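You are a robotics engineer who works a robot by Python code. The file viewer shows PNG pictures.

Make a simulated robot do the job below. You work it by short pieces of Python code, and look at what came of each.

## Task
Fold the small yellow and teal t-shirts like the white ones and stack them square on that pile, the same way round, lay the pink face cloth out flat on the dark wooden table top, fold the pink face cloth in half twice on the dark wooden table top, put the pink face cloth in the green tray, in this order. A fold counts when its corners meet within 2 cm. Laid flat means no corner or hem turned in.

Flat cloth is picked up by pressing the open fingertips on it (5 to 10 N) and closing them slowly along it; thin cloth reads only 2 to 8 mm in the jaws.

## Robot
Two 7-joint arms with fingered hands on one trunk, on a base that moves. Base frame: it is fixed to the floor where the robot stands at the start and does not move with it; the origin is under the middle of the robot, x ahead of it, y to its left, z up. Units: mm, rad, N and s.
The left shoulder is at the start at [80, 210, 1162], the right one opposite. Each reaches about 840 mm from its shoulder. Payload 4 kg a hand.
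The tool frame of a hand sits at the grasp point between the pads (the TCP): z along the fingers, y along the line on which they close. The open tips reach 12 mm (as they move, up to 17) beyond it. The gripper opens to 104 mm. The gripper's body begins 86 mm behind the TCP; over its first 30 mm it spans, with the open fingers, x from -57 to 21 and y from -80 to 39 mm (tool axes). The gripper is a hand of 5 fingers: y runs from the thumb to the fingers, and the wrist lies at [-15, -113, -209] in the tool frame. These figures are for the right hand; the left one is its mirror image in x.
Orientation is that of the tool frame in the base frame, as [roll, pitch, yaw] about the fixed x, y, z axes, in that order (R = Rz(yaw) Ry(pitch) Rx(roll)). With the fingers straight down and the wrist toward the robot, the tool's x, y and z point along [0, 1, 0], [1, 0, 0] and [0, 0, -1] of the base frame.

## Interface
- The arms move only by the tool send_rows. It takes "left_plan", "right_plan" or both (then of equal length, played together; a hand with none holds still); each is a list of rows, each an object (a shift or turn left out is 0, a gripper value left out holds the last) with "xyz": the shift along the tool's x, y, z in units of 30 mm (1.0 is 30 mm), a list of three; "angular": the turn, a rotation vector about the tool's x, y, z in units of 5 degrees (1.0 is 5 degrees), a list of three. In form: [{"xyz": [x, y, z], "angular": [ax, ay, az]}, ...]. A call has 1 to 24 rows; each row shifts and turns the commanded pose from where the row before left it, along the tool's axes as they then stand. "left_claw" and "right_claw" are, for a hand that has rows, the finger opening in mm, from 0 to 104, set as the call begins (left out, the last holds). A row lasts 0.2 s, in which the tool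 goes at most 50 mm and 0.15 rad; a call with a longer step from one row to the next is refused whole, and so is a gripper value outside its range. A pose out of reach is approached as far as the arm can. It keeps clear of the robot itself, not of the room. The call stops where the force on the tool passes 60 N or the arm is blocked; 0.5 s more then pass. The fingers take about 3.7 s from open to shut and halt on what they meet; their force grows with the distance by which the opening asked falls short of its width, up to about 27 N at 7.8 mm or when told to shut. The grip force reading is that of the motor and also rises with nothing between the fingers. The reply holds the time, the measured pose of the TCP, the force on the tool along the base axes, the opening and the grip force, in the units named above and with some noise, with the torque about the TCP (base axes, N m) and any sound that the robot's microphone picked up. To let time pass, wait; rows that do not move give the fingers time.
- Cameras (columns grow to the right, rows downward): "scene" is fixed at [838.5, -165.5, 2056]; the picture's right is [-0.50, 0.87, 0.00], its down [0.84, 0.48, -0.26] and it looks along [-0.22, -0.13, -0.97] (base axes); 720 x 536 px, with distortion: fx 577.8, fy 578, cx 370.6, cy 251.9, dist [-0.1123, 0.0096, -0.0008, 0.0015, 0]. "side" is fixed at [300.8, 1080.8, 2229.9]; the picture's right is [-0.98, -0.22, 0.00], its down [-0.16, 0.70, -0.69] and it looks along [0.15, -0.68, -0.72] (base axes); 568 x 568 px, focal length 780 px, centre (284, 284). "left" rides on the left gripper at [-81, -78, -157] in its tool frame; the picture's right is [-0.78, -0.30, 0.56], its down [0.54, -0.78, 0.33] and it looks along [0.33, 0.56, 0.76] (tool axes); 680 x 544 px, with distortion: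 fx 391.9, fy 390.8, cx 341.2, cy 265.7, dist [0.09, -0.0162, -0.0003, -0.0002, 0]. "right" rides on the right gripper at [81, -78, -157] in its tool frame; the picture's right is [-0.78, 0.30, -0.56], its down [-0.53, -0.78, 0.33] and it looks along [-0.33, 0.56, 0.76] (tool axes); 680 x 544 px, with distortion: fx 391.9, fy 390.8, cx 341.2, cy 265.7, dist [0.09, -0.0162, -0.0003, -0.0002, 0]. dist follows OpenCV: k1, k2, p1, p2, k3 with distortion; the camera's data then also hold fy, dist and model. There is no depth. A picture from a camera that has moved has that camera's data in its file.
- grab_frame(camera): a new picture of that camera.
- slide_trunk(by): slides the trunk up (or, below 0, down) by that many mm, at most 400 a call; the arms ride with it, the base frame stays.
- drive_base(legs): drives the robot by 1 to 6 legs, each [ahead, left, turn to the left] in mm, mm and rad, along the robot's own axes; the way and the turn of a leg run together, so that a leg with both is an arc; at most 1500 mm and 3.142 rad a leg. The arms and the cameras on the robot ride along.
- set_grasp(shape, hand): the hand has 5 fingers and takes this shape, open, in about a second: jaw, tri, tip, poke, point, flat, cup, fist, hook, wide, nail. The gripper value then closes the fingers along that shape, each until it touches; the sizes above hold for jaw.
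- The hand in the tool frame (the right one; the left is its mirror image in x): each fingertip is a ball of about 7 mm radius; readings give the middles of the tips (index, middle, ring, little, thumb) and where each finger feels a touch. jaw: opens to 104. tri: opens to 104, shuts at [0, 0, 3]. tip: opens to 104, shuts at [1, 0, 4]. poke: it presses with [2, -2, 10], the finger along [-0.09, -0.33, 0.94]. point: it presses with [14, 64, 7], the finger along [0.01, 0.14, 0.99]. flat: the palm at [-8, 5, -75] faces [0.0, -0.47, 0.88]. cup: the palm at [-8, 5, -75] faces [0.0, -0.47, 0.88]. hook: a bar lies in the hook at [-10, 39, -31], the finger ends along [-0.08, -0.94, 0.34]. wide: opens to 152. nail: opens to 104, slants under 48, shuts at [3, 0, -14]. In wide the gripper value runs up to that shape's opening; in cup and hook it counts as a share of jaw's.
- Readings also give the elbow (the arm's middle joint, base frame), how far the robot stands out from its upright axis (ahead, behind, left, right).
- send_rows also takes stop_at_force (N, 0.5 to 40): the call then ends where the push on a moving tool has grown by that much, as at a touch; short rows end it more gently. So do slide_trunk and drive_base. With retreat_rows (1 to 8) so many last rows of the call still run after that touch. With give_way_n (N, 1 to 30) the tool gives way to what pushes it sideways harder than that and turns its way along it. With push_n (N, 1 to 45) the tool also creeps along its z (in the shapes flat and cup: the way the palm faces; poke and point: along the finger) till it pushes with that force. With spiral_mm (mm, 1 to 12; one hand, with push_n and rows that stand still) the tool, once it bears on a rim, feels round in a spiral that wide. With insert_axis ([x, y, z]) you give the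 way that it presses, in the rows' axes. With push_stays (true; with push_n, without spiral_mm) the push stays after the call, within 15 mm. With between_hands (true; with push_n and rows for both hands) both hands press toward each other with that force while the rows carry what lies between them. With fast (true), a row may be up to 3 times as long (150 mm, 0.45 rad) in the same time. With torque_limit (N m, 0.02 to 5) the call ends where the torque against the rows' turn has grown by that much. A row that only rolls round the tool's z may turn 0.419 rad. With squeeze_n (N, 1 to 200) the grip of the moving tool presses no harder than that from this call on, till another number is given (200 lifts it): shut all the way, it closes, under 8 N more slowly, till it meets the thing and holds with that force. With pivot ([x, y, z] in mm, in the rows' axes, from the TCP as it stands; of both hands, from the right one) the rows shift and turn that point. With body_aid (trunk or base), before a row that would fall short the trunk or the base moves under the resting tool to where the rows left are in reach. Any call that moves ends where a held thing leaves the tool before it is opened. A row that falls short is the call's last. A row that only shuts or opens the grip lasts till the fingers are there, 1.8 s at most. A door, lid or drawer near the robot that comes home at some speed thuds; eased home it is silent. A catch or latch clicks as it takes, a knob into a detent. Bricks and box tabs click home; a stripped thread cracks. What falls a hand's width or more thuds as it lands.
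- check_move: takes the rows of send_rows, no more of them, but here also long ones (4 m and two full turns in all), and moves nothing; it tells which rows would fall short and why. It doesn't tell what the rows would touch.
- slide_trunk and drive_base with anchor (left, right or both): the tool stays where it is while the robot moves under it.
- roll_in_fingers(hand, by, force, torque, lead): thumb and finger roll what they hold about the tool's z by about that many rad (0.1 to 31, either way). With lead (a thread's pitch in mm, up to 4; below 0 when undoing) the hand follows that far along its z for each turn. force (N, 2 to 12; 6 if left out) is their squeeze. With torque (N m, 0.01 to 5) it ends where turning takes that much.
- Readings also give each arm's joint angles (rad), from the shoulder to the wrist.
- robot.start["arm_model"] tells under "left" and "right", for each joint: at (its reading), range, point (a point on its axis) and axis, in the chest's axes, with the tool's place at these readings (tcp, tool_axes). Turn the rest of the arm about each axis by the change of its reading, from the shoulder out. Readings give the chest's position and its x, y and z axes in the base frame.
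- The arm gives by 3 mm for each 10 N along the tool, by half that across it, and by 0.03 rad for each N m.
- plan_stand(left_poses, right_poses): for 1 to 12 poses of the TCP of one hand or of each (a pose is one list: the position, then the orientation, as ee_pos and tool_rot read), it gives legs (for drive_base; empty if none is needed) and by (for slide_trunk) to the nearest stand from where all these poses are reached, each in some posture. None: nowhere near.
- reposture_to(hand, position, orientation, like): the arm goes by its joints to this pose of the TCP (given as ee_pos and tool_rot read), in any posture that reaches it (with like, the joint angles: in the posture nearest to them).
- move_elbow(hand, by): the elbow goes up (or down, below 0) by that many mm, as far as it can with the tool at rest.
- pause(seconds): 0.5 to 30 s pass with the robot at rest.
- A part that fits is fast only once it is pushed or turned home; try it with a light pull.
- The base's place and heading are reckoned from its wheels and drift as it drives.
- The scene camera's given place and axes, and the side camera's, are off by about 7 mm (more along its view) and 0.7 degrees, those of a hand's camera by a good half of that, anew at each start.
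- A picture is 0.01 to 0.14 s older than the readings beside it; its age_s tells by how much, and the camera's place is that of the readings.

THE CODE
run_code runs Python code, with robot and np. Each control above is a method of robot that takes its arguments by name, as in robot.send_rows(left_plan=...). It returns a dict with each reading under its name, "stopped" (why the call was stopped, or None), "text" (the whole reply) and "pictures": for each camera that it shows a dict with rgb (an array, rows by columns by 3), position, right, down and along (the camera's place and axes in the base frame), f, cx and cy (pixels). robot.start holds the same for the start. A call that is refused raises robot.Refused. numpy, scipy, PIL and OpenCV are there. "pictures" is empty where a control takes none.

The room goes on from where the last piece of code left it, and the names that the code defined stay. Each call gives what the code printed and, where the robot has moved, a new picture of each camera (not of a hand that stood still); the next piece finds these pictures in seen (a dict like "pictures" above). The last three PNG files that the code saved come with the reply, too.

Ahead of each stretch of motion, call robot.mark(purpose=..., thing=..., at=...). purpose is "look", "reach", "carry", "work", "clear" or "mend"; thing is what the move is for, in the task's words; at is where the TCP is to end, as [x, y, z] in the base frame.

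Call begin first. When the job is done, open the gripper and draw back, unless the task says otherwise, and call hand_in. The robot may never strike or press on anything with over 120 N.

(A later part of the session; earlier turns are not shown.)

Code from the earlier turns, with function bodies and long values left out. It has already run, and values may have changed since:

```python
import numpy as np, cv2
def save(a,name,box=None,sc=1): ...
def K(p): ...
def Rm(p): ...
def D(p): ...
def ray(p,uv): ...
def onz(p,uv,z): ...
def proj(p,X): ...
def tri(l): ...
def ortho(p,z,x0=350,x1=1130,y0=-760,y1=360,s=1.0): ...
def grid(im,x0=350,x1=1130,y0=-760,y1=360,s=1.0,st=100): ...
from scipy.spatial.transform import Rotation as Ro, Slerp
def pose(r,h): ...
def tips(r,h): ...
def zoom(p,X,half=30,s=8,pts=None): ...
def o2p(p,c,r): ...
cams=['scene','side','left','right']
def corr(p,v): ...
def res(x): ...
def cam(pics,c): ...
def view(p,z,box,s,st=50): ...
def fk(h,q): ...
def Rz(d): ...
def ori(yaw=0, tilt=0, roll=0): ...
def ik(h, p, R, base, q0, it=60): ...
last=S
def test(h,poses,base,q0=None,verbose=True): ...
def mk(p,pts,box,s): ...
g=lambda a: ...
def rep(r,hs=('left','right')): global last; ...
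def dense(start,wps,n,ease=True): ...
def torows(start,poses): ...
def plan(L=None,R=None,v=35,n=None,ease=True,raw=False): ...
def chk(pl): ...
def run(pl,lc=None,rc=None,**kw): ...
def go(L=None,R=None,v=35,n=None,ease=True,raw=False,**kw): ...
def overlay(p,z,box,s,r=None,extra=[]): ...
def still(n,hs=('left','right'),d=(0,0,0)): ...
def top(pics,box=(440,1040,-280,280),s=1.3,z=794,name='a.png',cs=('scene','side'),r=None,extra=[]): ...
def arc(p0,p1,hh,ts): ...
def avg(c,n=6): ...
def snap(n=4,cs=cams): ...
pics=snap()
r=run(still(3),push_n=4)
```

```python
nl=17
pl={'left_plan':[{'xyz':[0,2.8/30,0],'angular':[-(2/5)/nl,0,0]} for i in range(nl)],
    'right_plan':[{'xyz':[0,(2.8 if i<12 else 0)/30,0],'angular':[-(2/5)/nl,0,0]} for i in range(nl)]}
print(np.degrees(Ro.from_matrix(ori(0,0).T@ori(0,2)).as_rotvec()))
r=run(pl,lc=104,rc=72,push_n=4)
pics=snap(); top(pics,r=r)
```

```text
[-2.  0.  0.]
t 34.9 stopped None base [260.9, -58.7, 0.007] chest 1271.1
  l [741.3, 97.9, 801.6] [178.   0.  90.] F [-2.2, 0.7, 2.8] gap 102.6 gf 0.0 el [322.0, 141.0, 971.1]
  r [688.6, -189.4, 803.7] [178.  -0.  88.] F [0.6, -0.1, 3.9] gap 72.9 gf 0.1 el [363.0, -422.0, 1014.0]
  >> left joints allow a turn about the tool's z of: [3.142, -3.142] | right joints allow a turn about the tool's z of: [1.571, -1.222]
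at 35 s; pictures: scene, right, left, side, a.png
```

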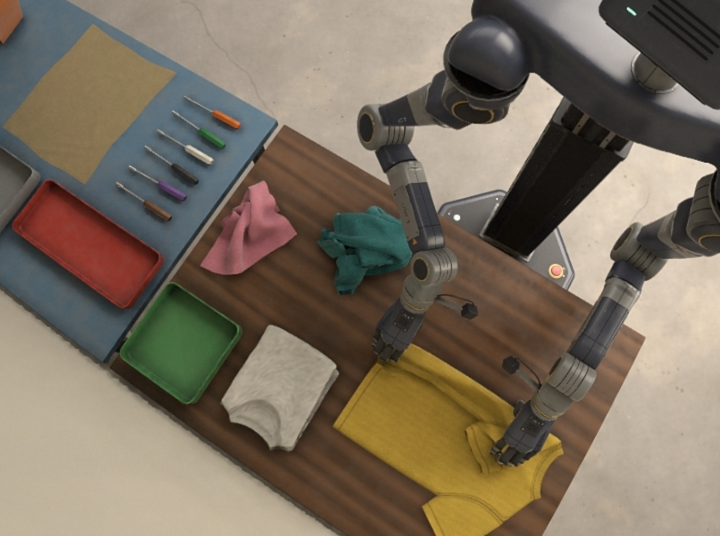

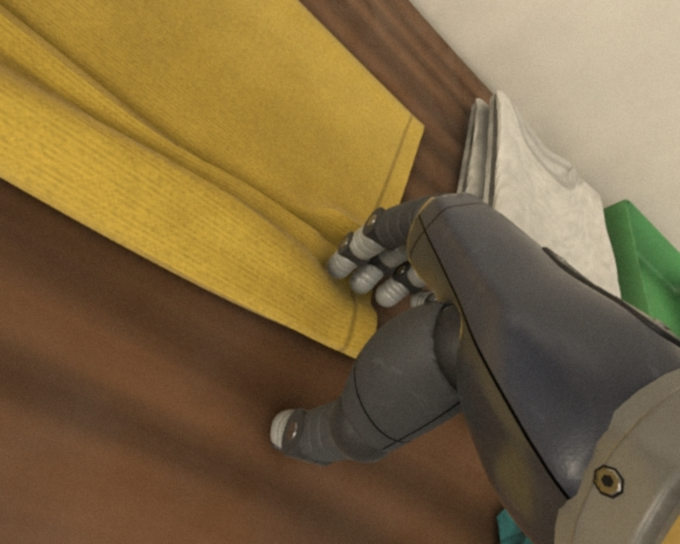

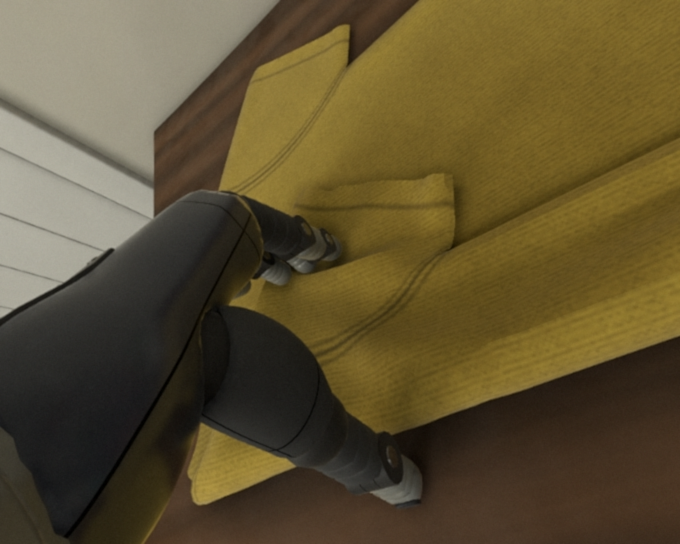

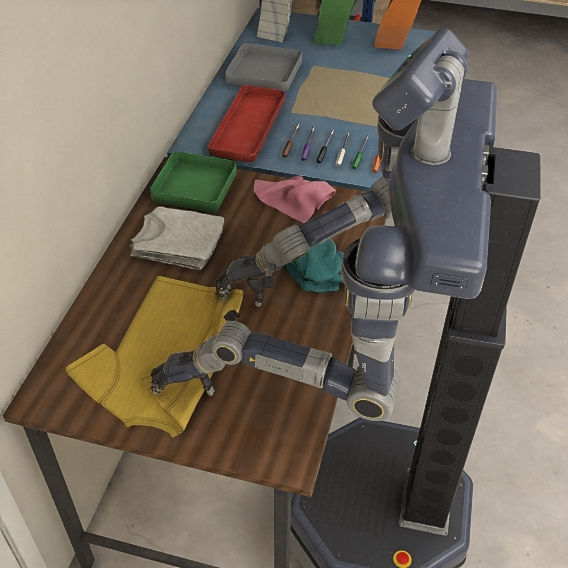

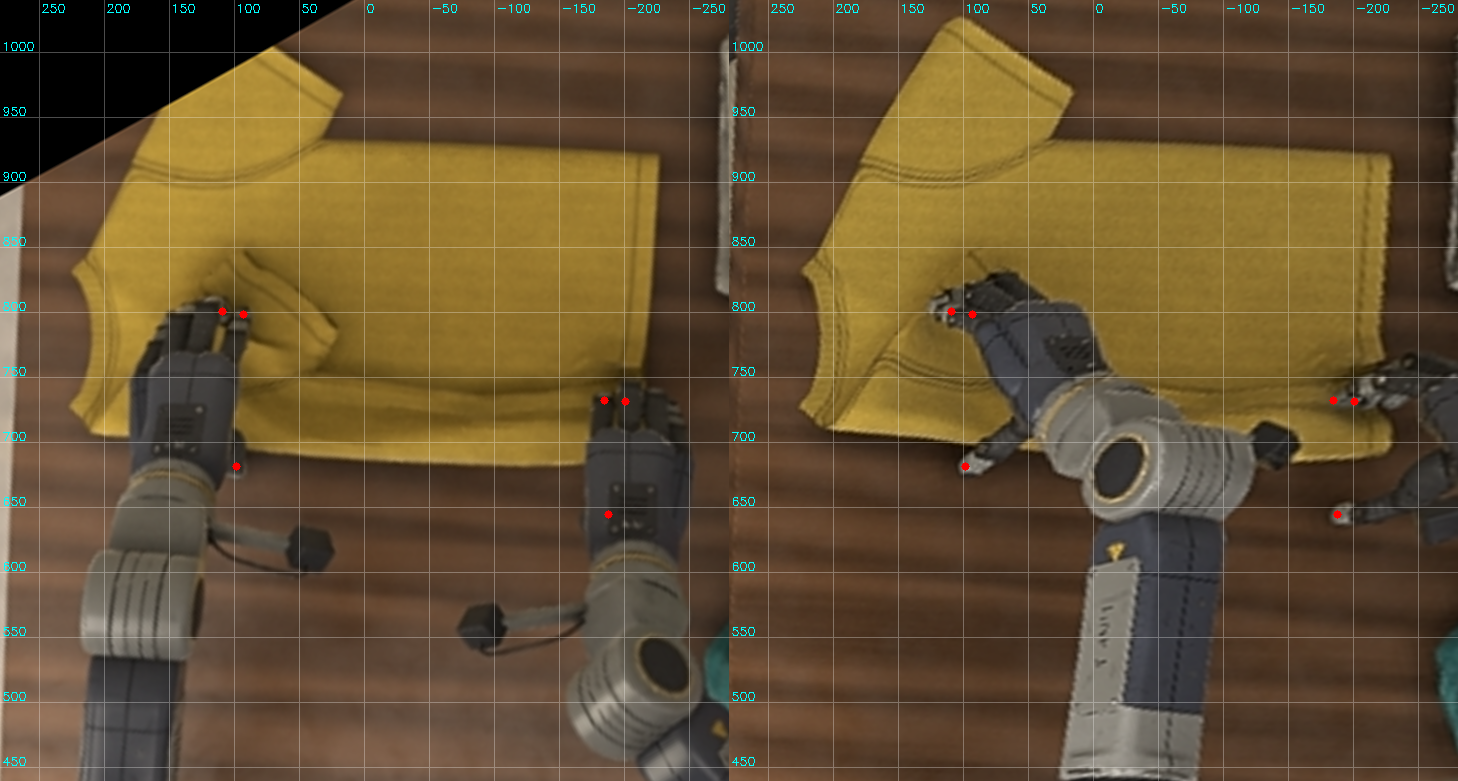

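```python
def enh(im,k=1.0):
    lab=cv2.cvtColor(im,cv2.COLOR_RGB2LAB); lab[...,0]=cv2.createCLAHE(2.5*k,(4,4)).apply(lab[...,0]); return cv2.cvtColor(lab,cv2.COLOR_LAB2RGB)
save(enh(pics['left']['rgb']),'a.png',None,1.6);save(enh(pics['right']['rgb']),'b.png',None,1.6)
print(r['left_fingertips'],r['right_fingertips'],r['left_ft_torque'],r['right_ft_torque']); print(r['text'])
```

```text
[[-4.9, 56.9, 3.0], [11.1, 58.8, 3.3], [28.8, 60.1, 0.3], [43.4, 55.3, -18.3], [0.2, -60.3, 1.7]] [[6.1, 43.1, 3.4], [-10.6, 42.7, 4.1], [-27.7, 43.7, 0.5], [-41.2, 42.7, -12.9], [0.0, -44.4, 2.8]] [0.02, -0.38, -0.17] [-0.12, 0.06, -0.13]
time_s: 34.9
left_ee_pos: [741.3, 97.9, 801.6]
left_tool_rot: [3.101, 0.0, 1.569]
left_contact_force: [-2.2, 0.7, 2.8]
left_ft_torque: [0.02, -0.38, -0.17]
left_finger_gap: 102.6
left_finger_force: 0.0
left_shape: jaw
left_fingertips: [[-4.9, 56.9, 3.0], [11.1, 58.8, 3.3], [28.8, 60.1, 0.3], [43.4, 55.3, -18.3], [0.2, -60.3, 1.7]]
left_joint angles: [-1.412, 0.042, 1.311, 1.611, -0.113, -0.939, 0.115]
left_elbow: [322.0, 141.0, 971.1]
right_ee_pos: [688.6, -189.4, 803.7]
right_tool_rot: [3.098, -0.002, 1.536]
right_contact_force: [0.6, -0.1, 3.9]
right_ft_torque: [-0.12, 0.06, -0.13]
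right_finger_gap: 72.9
right_finger_force: 0.1
right_shape: jaw
right_fingertips: [[6.1, 43.1, 3.4], [-10.6, 42.7, 4.1], [-27.7, 43.7, 0.5], [-41.2, 42.7, -12.9], [0.0, -44.4, 2.8]]
right_joint angles: [1.326, 0.504, -2.103, 1.758, -0.14, -1.065, 1.012]
right_elbow: [363.0, -422.0, 1014.0]
left joints allow a turn about the tool's z of: [3.142, -3.142]
right joints allow a turn about the tool's z of: [1.571, -1.222]
trunk travel left (down, up): [-646.0, 194.0]
robot x, y, heading: [260.9, -58.7, 0.007]
stands out: [560.0, 270.0, 280.0, 440.0]
chest position: [261.4, -59.8, 1271.1]
chest axes: [[1.0, 0.0051, -0.0006], [-0.0051, 1.0, 0.0004], [0.0006, -0.0004, 1.0]]
at 35 s; pictures: a.png, b.png
```

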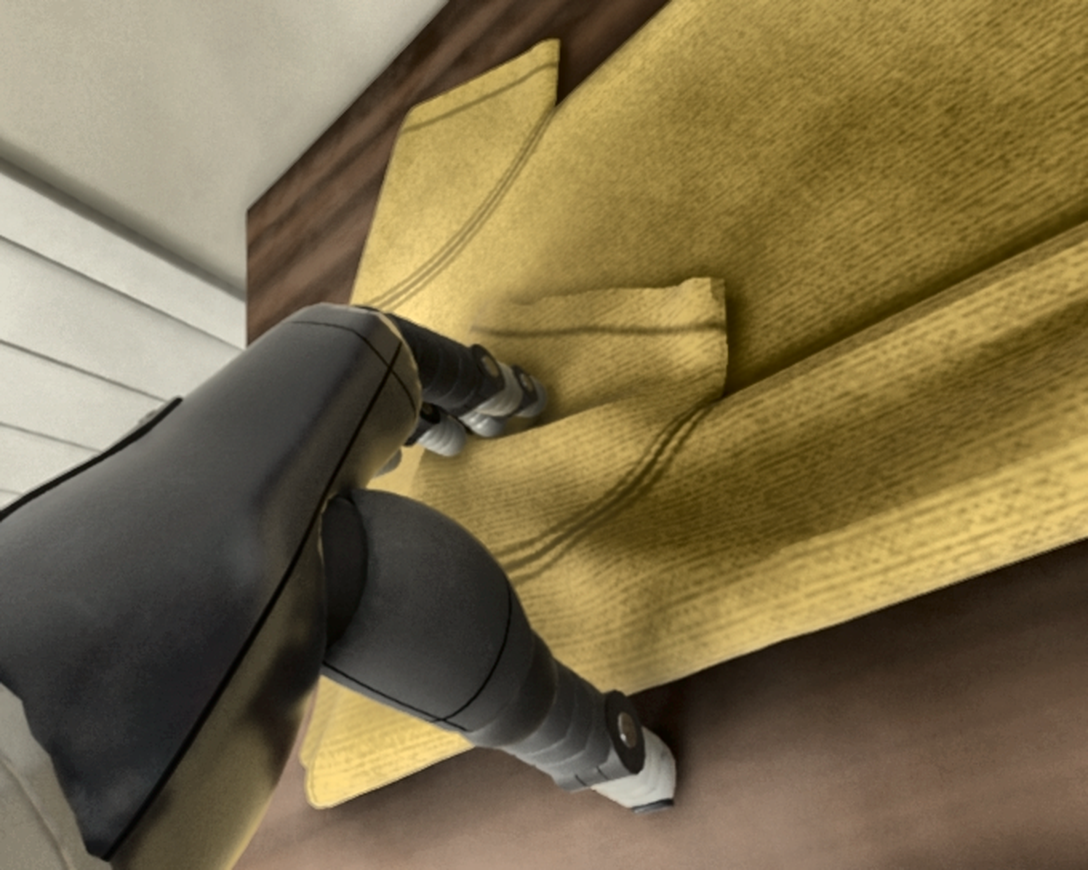

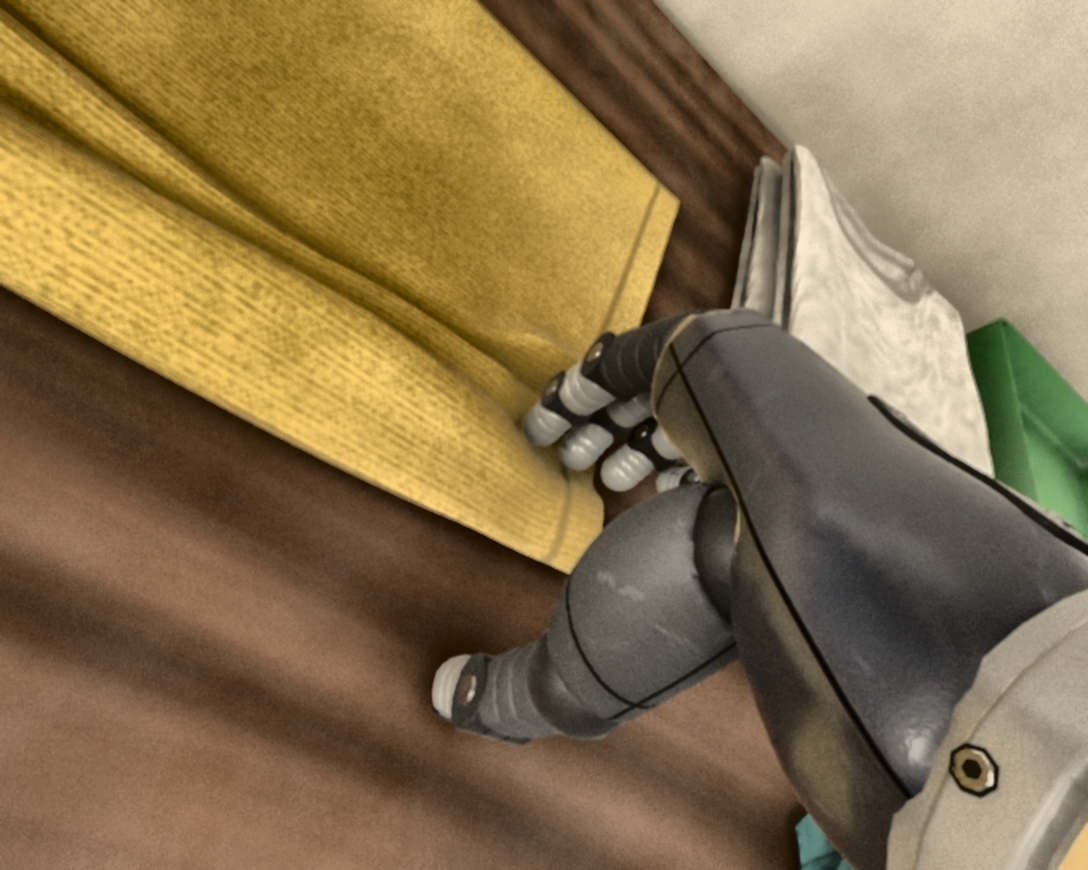

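```python
robot.mark(purpose='mend',thing='yellow t-shirt, draw it back',at=[690,98,803])
pl_,pr_=pose(last,'left')[0],pose(last,'right')[0]
r=go(L=[(pl_+[-4,0,1.5],ori(0,-1)),(pl_+[-55,0,1.5],ori(0,-1))],R=[(pr_+[-4,0,1],ori(-2,-1)),(pr_+[-55,1,1],ori(-2,-1))],n=9,push_n=3)
pics=snap(); top(pics,r=r)
```

```text
t 37.2 stopped None base [260.8, -58.7, 0.007] chest 1271.1
  l [687.9, 98.7, 804.2] [-180.   -0.   90.] F [2.5, 0.7, 4.9] gap 102.3 gf 0.0 el [306.0, 246.0, 988.0]
  r [635.0, -187.9, 806.0] [-179.   -0.   88.] F [3.6, 1.8, 2.9] gap 72.3 gf 0.0 el [350.0, -446.0, 1028.0]
  >> left joints allow a turn about the tool's z of: [1.047, -3.316] | right joints allow a turn about the tool's z of: [1.92, -1.222]
at 37 s; pictures: scene, right, left, side, a.png
```

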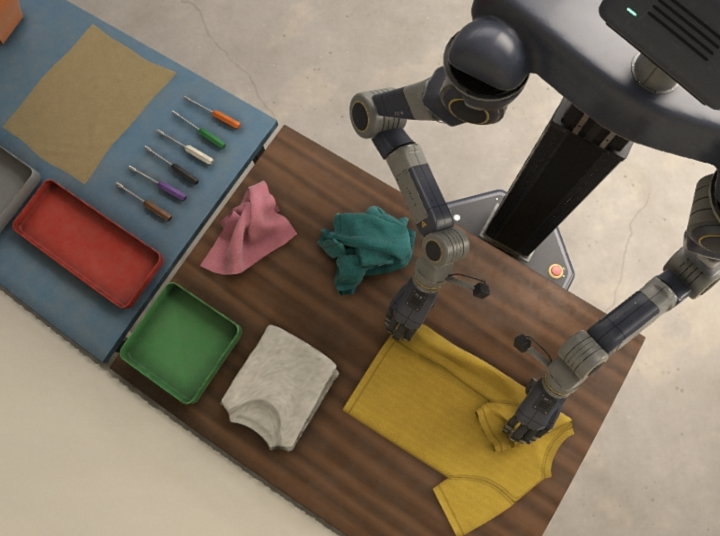

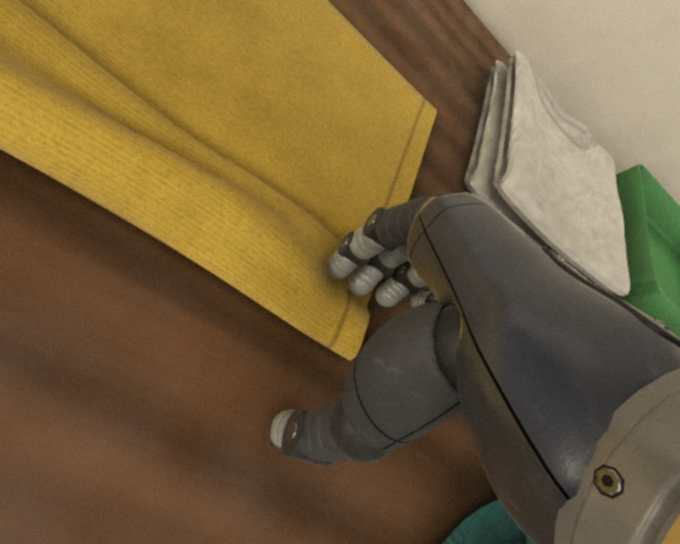

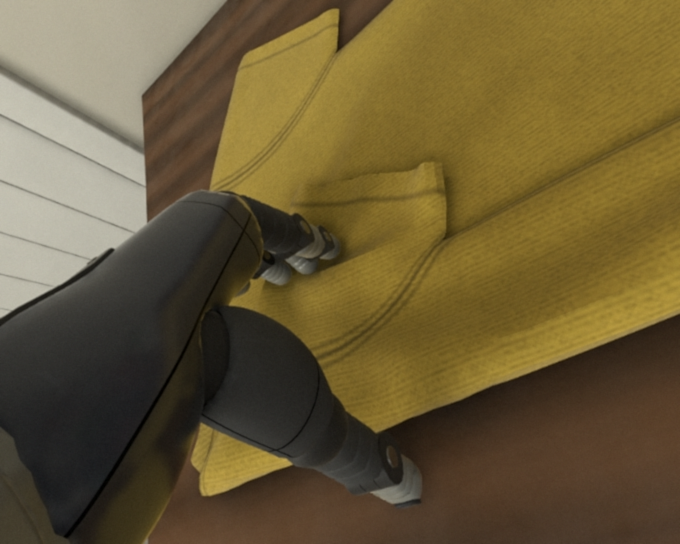

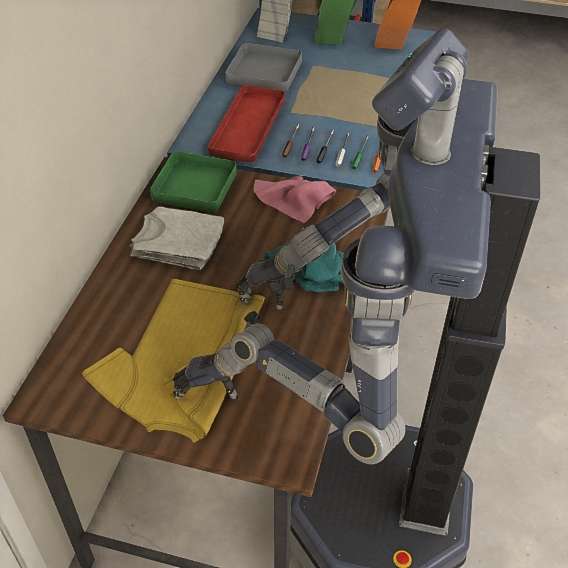

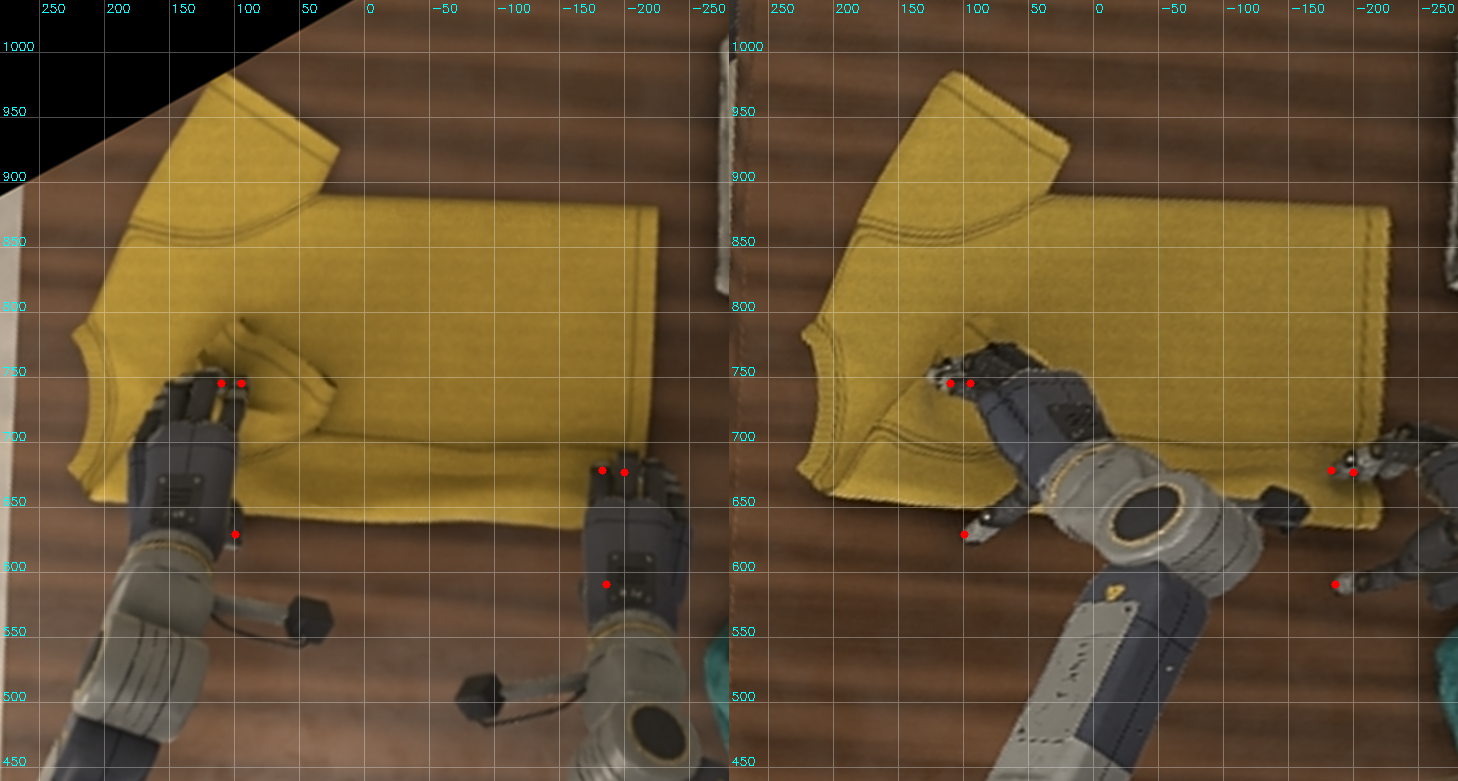

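```python
robot.mark(purpose='reach',thing='yellow t-shirt, far sleeve and hem corner',at=[950,97,812])
pl=plan(L=[([692,99,835],ori(1)),([800,98,865],ori(6)),([930,97,850],ori(13)),([950,97,820],ori(14))],
        R=[([640,-188,835],ori(-2)),([740,-192,865],ori(-2)),([840,-198,850],ori(-2)),([857,-200,820],ori(-2))],v=32,n=16)
c=chk(pl)
if 'every row' in c['text']:
    r=run(pl,lc=27,rc=27)
    pics=snap()
    save(np.hstack([overlay(cam(pics,'left'),794,(840,1020,-10,190),3.3,r),overlay(cam(pics,'right'),794,(760,940,-260,-60),3.3,r)]),'b.png'); top(pics,r=r)
```

```text
check 16 rows: every row is in reach
left fingertips at the last pose, as now bent (base frame): [[1005.0, 106.0, 810.0], [1002.0, 123.0, 809.0], [1000.0, 139.0, 813.0], [992.0, 153.0, 831.0], [890.0, 83.0, 813.0]]
right fingertips at the last pose, as now bent (base frame): [[899.0, -197.0, 812.0], [897.0, -214.0, 812.0], [898.0, -231.0, 815.0], [898.0, -245.0, 829.0], [812.0, -200.0, 814.0]]
t 41.4 stopped None base [260.9, -58.7, 0.007] chest 1271.3
  l [948.8, 97.9, 814.2] [-179.    0.  104.] F [0.3, 0.5, -0.2] gap 27.6 gf 0.1 el [543.0, 39.0, 1080.0]
  r [856.1, -201.3, 815.6] [-179.    0.   88.] F [1.1, 0.3, -0.4] gap 28.5 gf 0.0 el [500.0, -387.0, 1045.0]
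  >> left joints allow a turn about the tool's z of: [1.047, -0.524] | right joints allow a turn about the tool's z of: [1.571, -1.745]
at 41 s; pictures: scene, right, left, side, b.png, a.png
```

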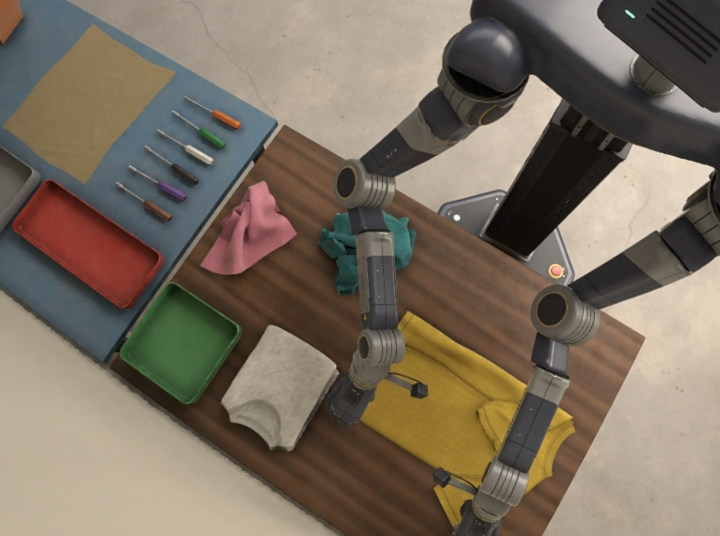

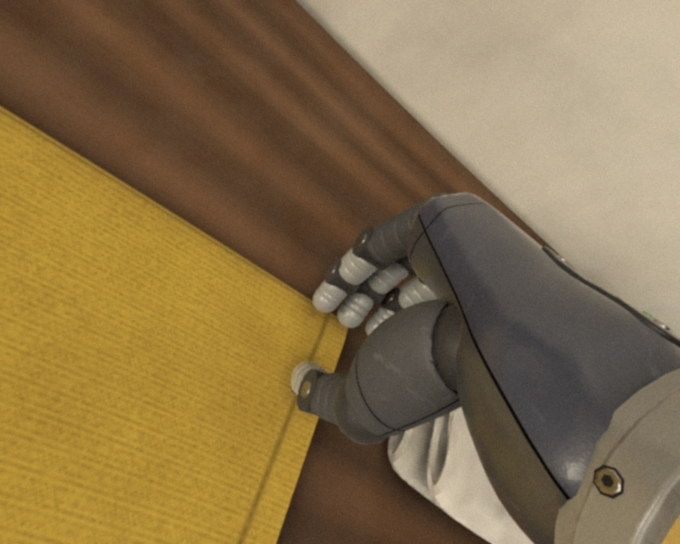

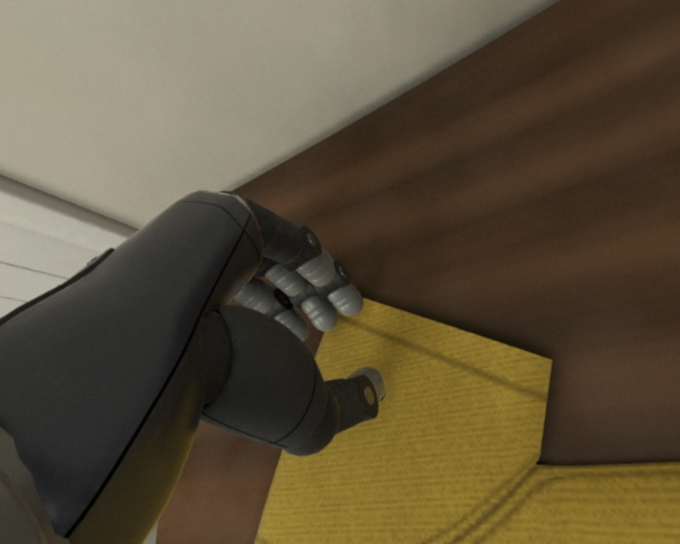

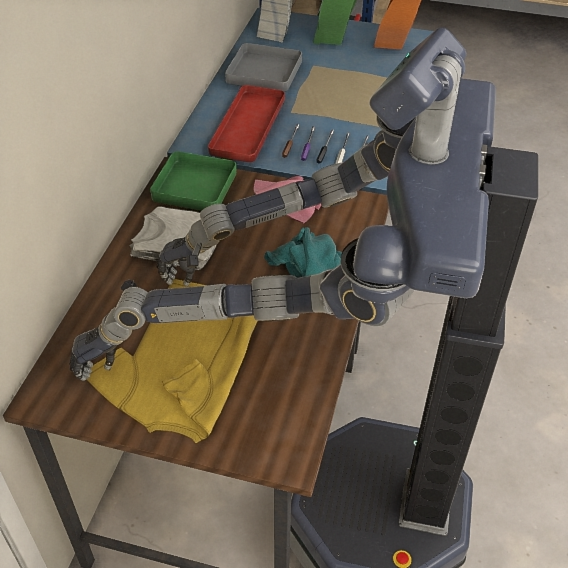

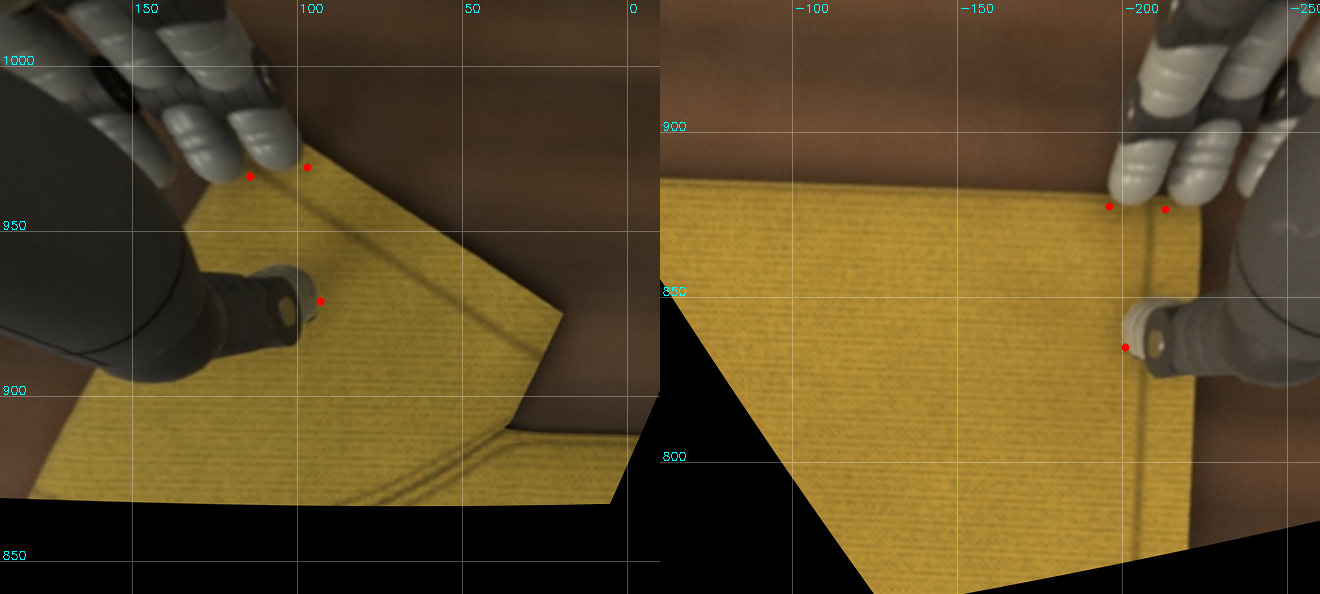

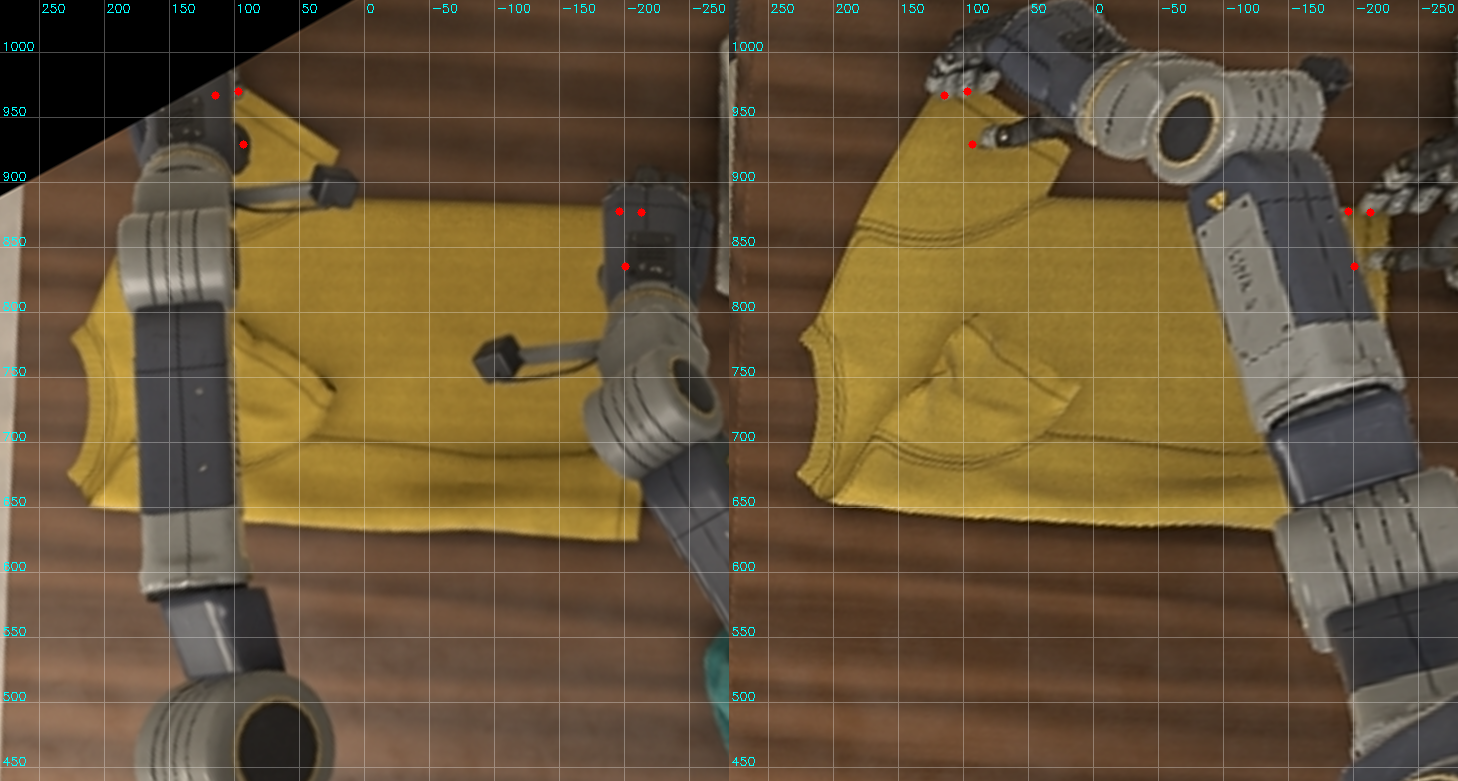

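```python
go(L=[([949,98,809],ori(14,1))],R=[([855.5,-200,809],ori(-2,1))],n=2)
r=run(still(5),push_n=7)
pl={h+'_plan':[{'xyz':[0,-2.2/30,0]}]*5+[{'xyz':[0,0,0]}]*3 for h in('left','right')}
r=run(pl,lc=0,rc=0,push_n=7,squeeze_n=10)
print(r['left_fingertips'],r['right_fingertips'])
def handzoom(pics,name='b.png',k=3):
    save(np.hstack([cv2.resize(pics['left']['rgb'][240:460,270:510],None,fx=k,fy=k,interpolation=cv2.INTER_CUBIC),cv2.resize(pics['right']['rgb'][240:460,170:410],None,fx=k,fy=k,interpolation=cv2.INTER_CUBIC)]),name)
pics=snap(); handzoom(pics); top(pics,r=r)
```

```text
t 42.9 stopped None base [260.9, -58.7, 0.007] chest 1271.3
  l [948.7, 97.9, 809.0] [179.  -0. 104.] F [-0.9, 0.6, -0.5] gap 27.6 gf 0.1 el [537.0, 39.0, 1075.0]
  r [855.3, -199.9, 810.2] [179.  -0.  88.] F [1.1, 0.5, -1.3] gap 28.5 gf 0.0 el [492.0, -387.0, 1039.0]
  >> left joints allow a turn about the tool's z of: [1.047, -0.698] | right joints allow a turn about the tool's z of: [1.571, -1.745]
t 44.4 stopped None base [260.8, -58.7, 0.007] chest 1271.5
  l [949.2, 98.2, 803.4] [178.  -0. 104.] F [-0.3, 1.3, 6.4] gap 25.8 gf 0.0 el [539.0, 43.0, 1074.0]
  r [855.2, -199.4, 803.3] [178.  -0.  88.] F [-0.6, 2.5, 6.7] gap 26.7 gf 0.0 el [491.0, -384.0, 1037.0]
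  >> left_mean force: [-0.37, 1.0, 4.01] | right_mean force: [0.41, 0.76, 3.84] | left joints allow a turn about the tool's z of: [1.047, -0.524] | right joints allow a turn about the tool's z of: [1.571, -1.745]
t 46.5 stopped None base [260.9, -58.7, 0.007] chest 1271.3
  l [939.2, 95.6, 803.1] [179.   0. 104.] F [0.6, 1.0, 6.5] gap 0.0 gf 10.0 el [528.0, 36.0, 1067.0]
  r [844.6, -198.8, 803.6] [178.  -0.  88.] F [2.0, 2.7, 4.8] gap 0.0 gf 9.7 el [480.0, -385.0, 1031.0]
  >> left_mean force: [1.81, 0.64, 6.7] | right_mean force: [1.89, 1.9, 7.04] | left joints allow a turn about the tool's z of: [1.047, -0.698] | right joints allow a turn about the tool's z of: [1.745, -1.745]
[[-6.9, 2.4, 4.4], [11.2, 0.3, 4.6], [26.7, -0.9, -0.5], [41.2, 2.7, -12.2], [1.7, -2.6, 3.7]] [[6.1, 5.0, 5.4], [-11.7, 4.1, 4.1], [-27.9, 0.7, -0.4], [-43.9, 0.6, -12.3], [-0.4, -7.2, 3.9]]
at 47 s; pictures: scene, right, left, side, b.png, a.png
```

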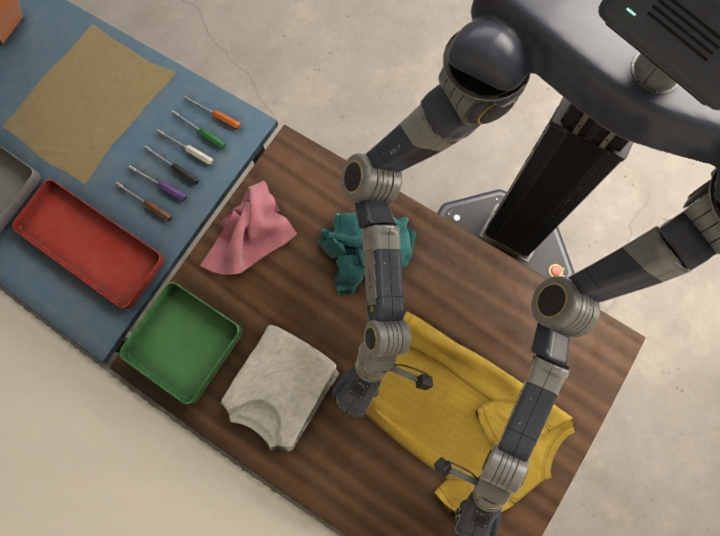

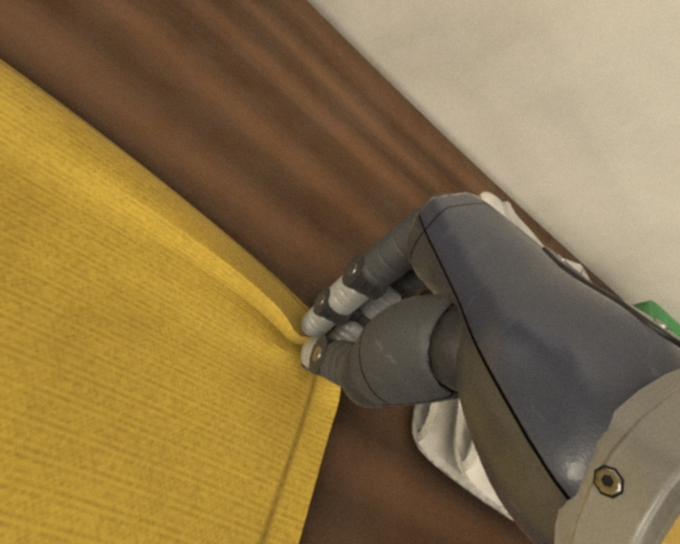

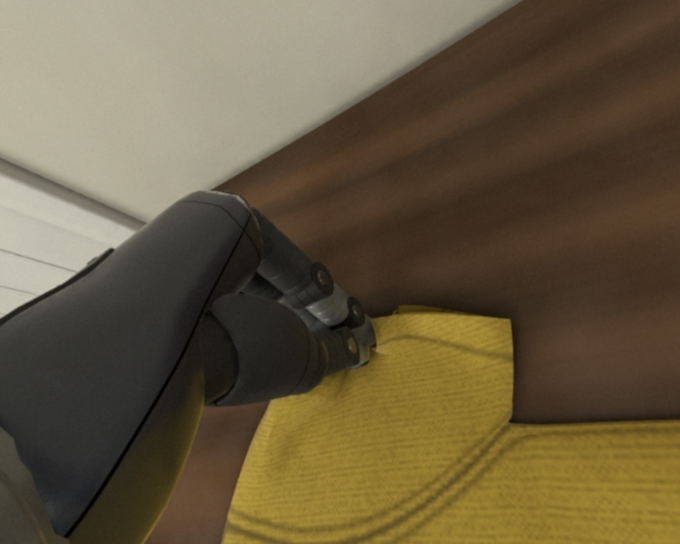

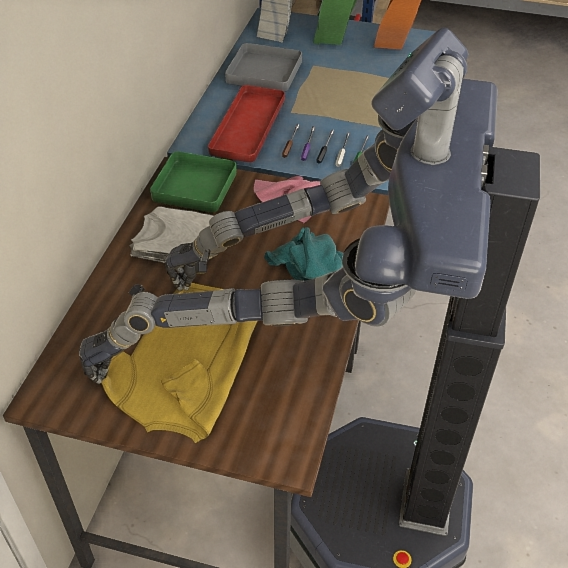

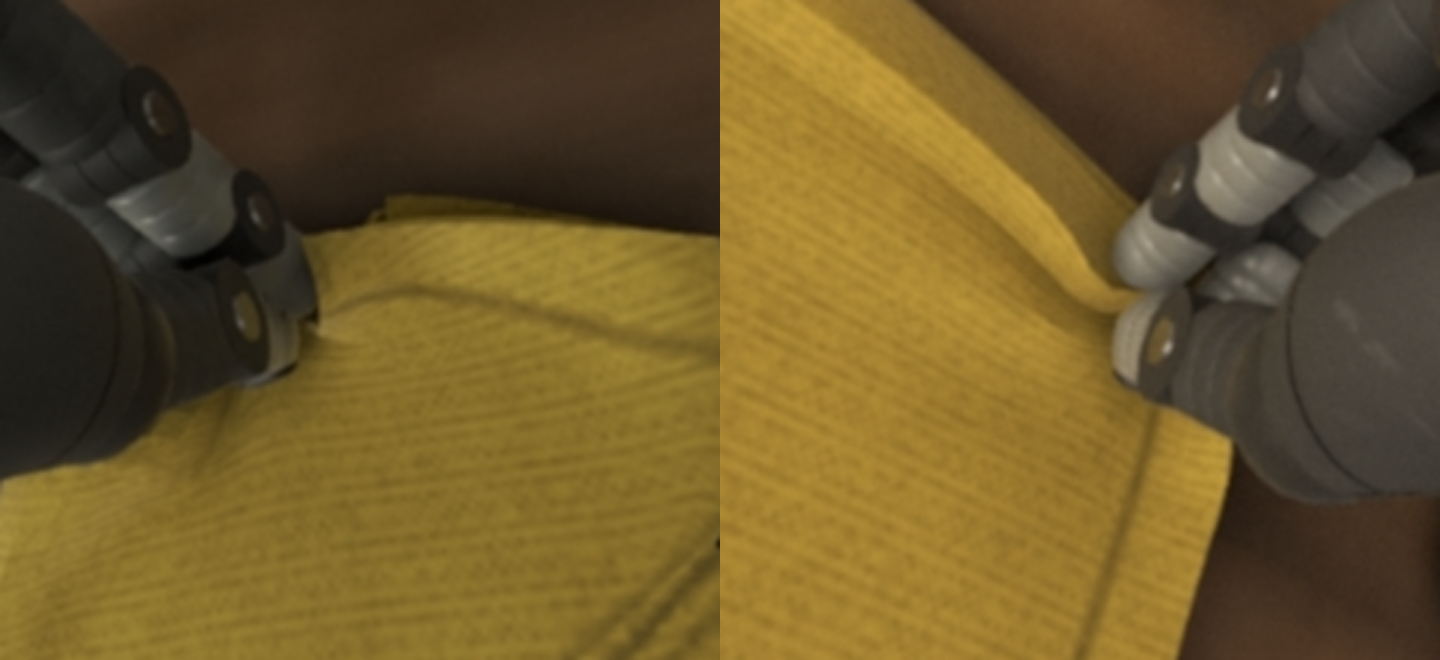

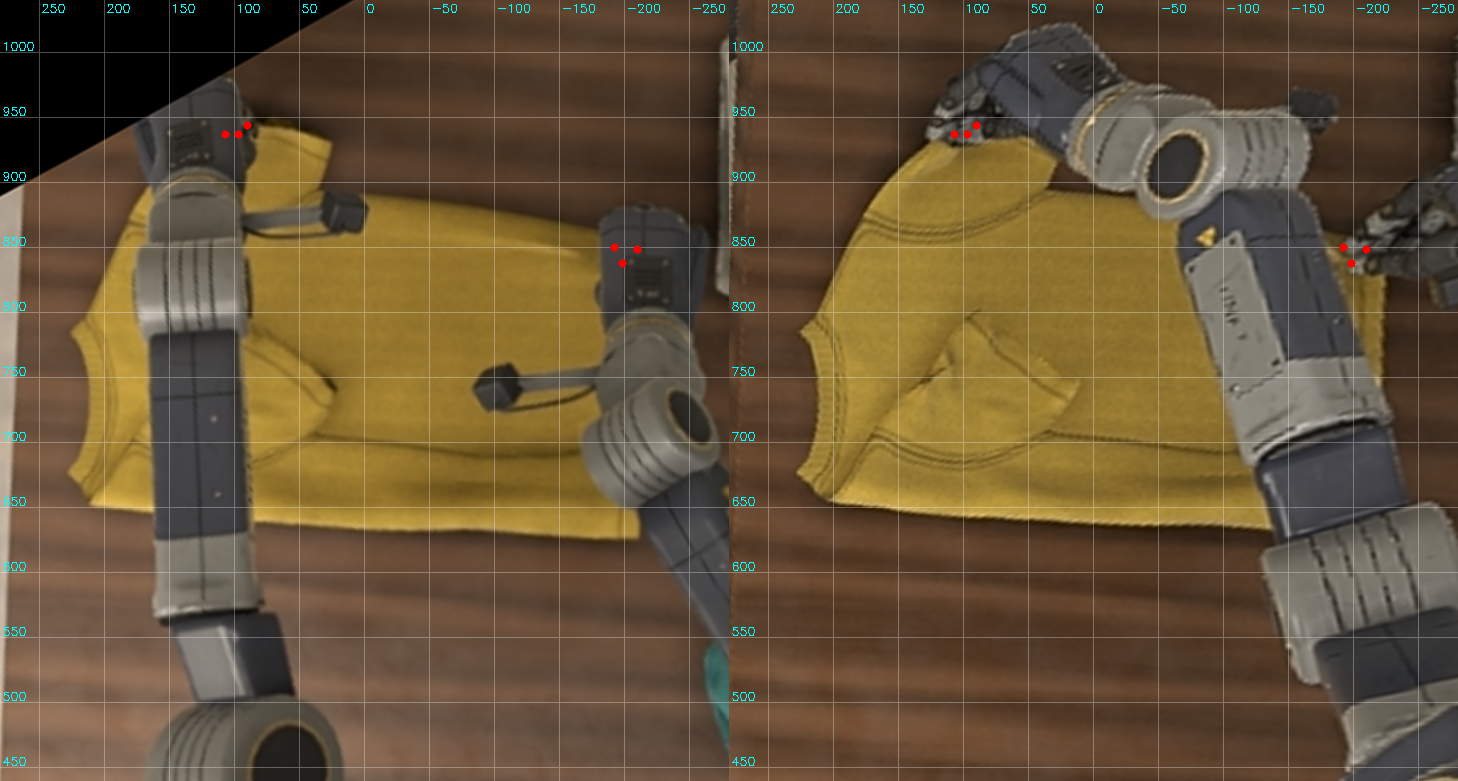

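```python
robot.mark(purpose='work',thing='yellow t-shirt, fold far side in',at=[689,105,830])
ts=np.linspace(0,1,17)[1:]
La=[(p,ori(14-24*t,30*t)) for p,t in zip(arc([939.2,95.6,806],[689,104,832],95,ts),ts)]
Ra=[(p,ori(-2,30*t)) for p,t in zip(arc([844.6,-198.8,806],[757,-195.5,824],34,ts),ts)]
c=robot.check_move(**plan(La,Ra,raw=True)); print(c['text'][:100])
r=go(La[:3],Ra[:3],raw=True)
pics=snap(); handzoom(pics)
```

```text
every row is in reach
left fingertips at the last pose, as now bent (base frame): [[690.0, 96.0, 826
t 47.7 stopped None base [260.8, -58.7, 0.007] chest 1271.3
  l [917.3, 95.9, 855.9] [175.  -0. 100.] F [0.0, 1.7, -0.7] gap 0.0 gf 3.3 el [489.0, 18.0, 1047.0]
  r [837.6, -199.5, 821.9] [175.   0.  88.] F [1.0, 0.7, -0.2] gap 0.0 gf 10.4 el [460.0, -389.0, 1022.0]
  >> left joints allow a turn about the tool's z of: [1.571, -1.222] | right joints allow a turn about the tool's z of: [2.094, -2.094]
at 49 s; pictures: scene, right, left, side, b.png
```

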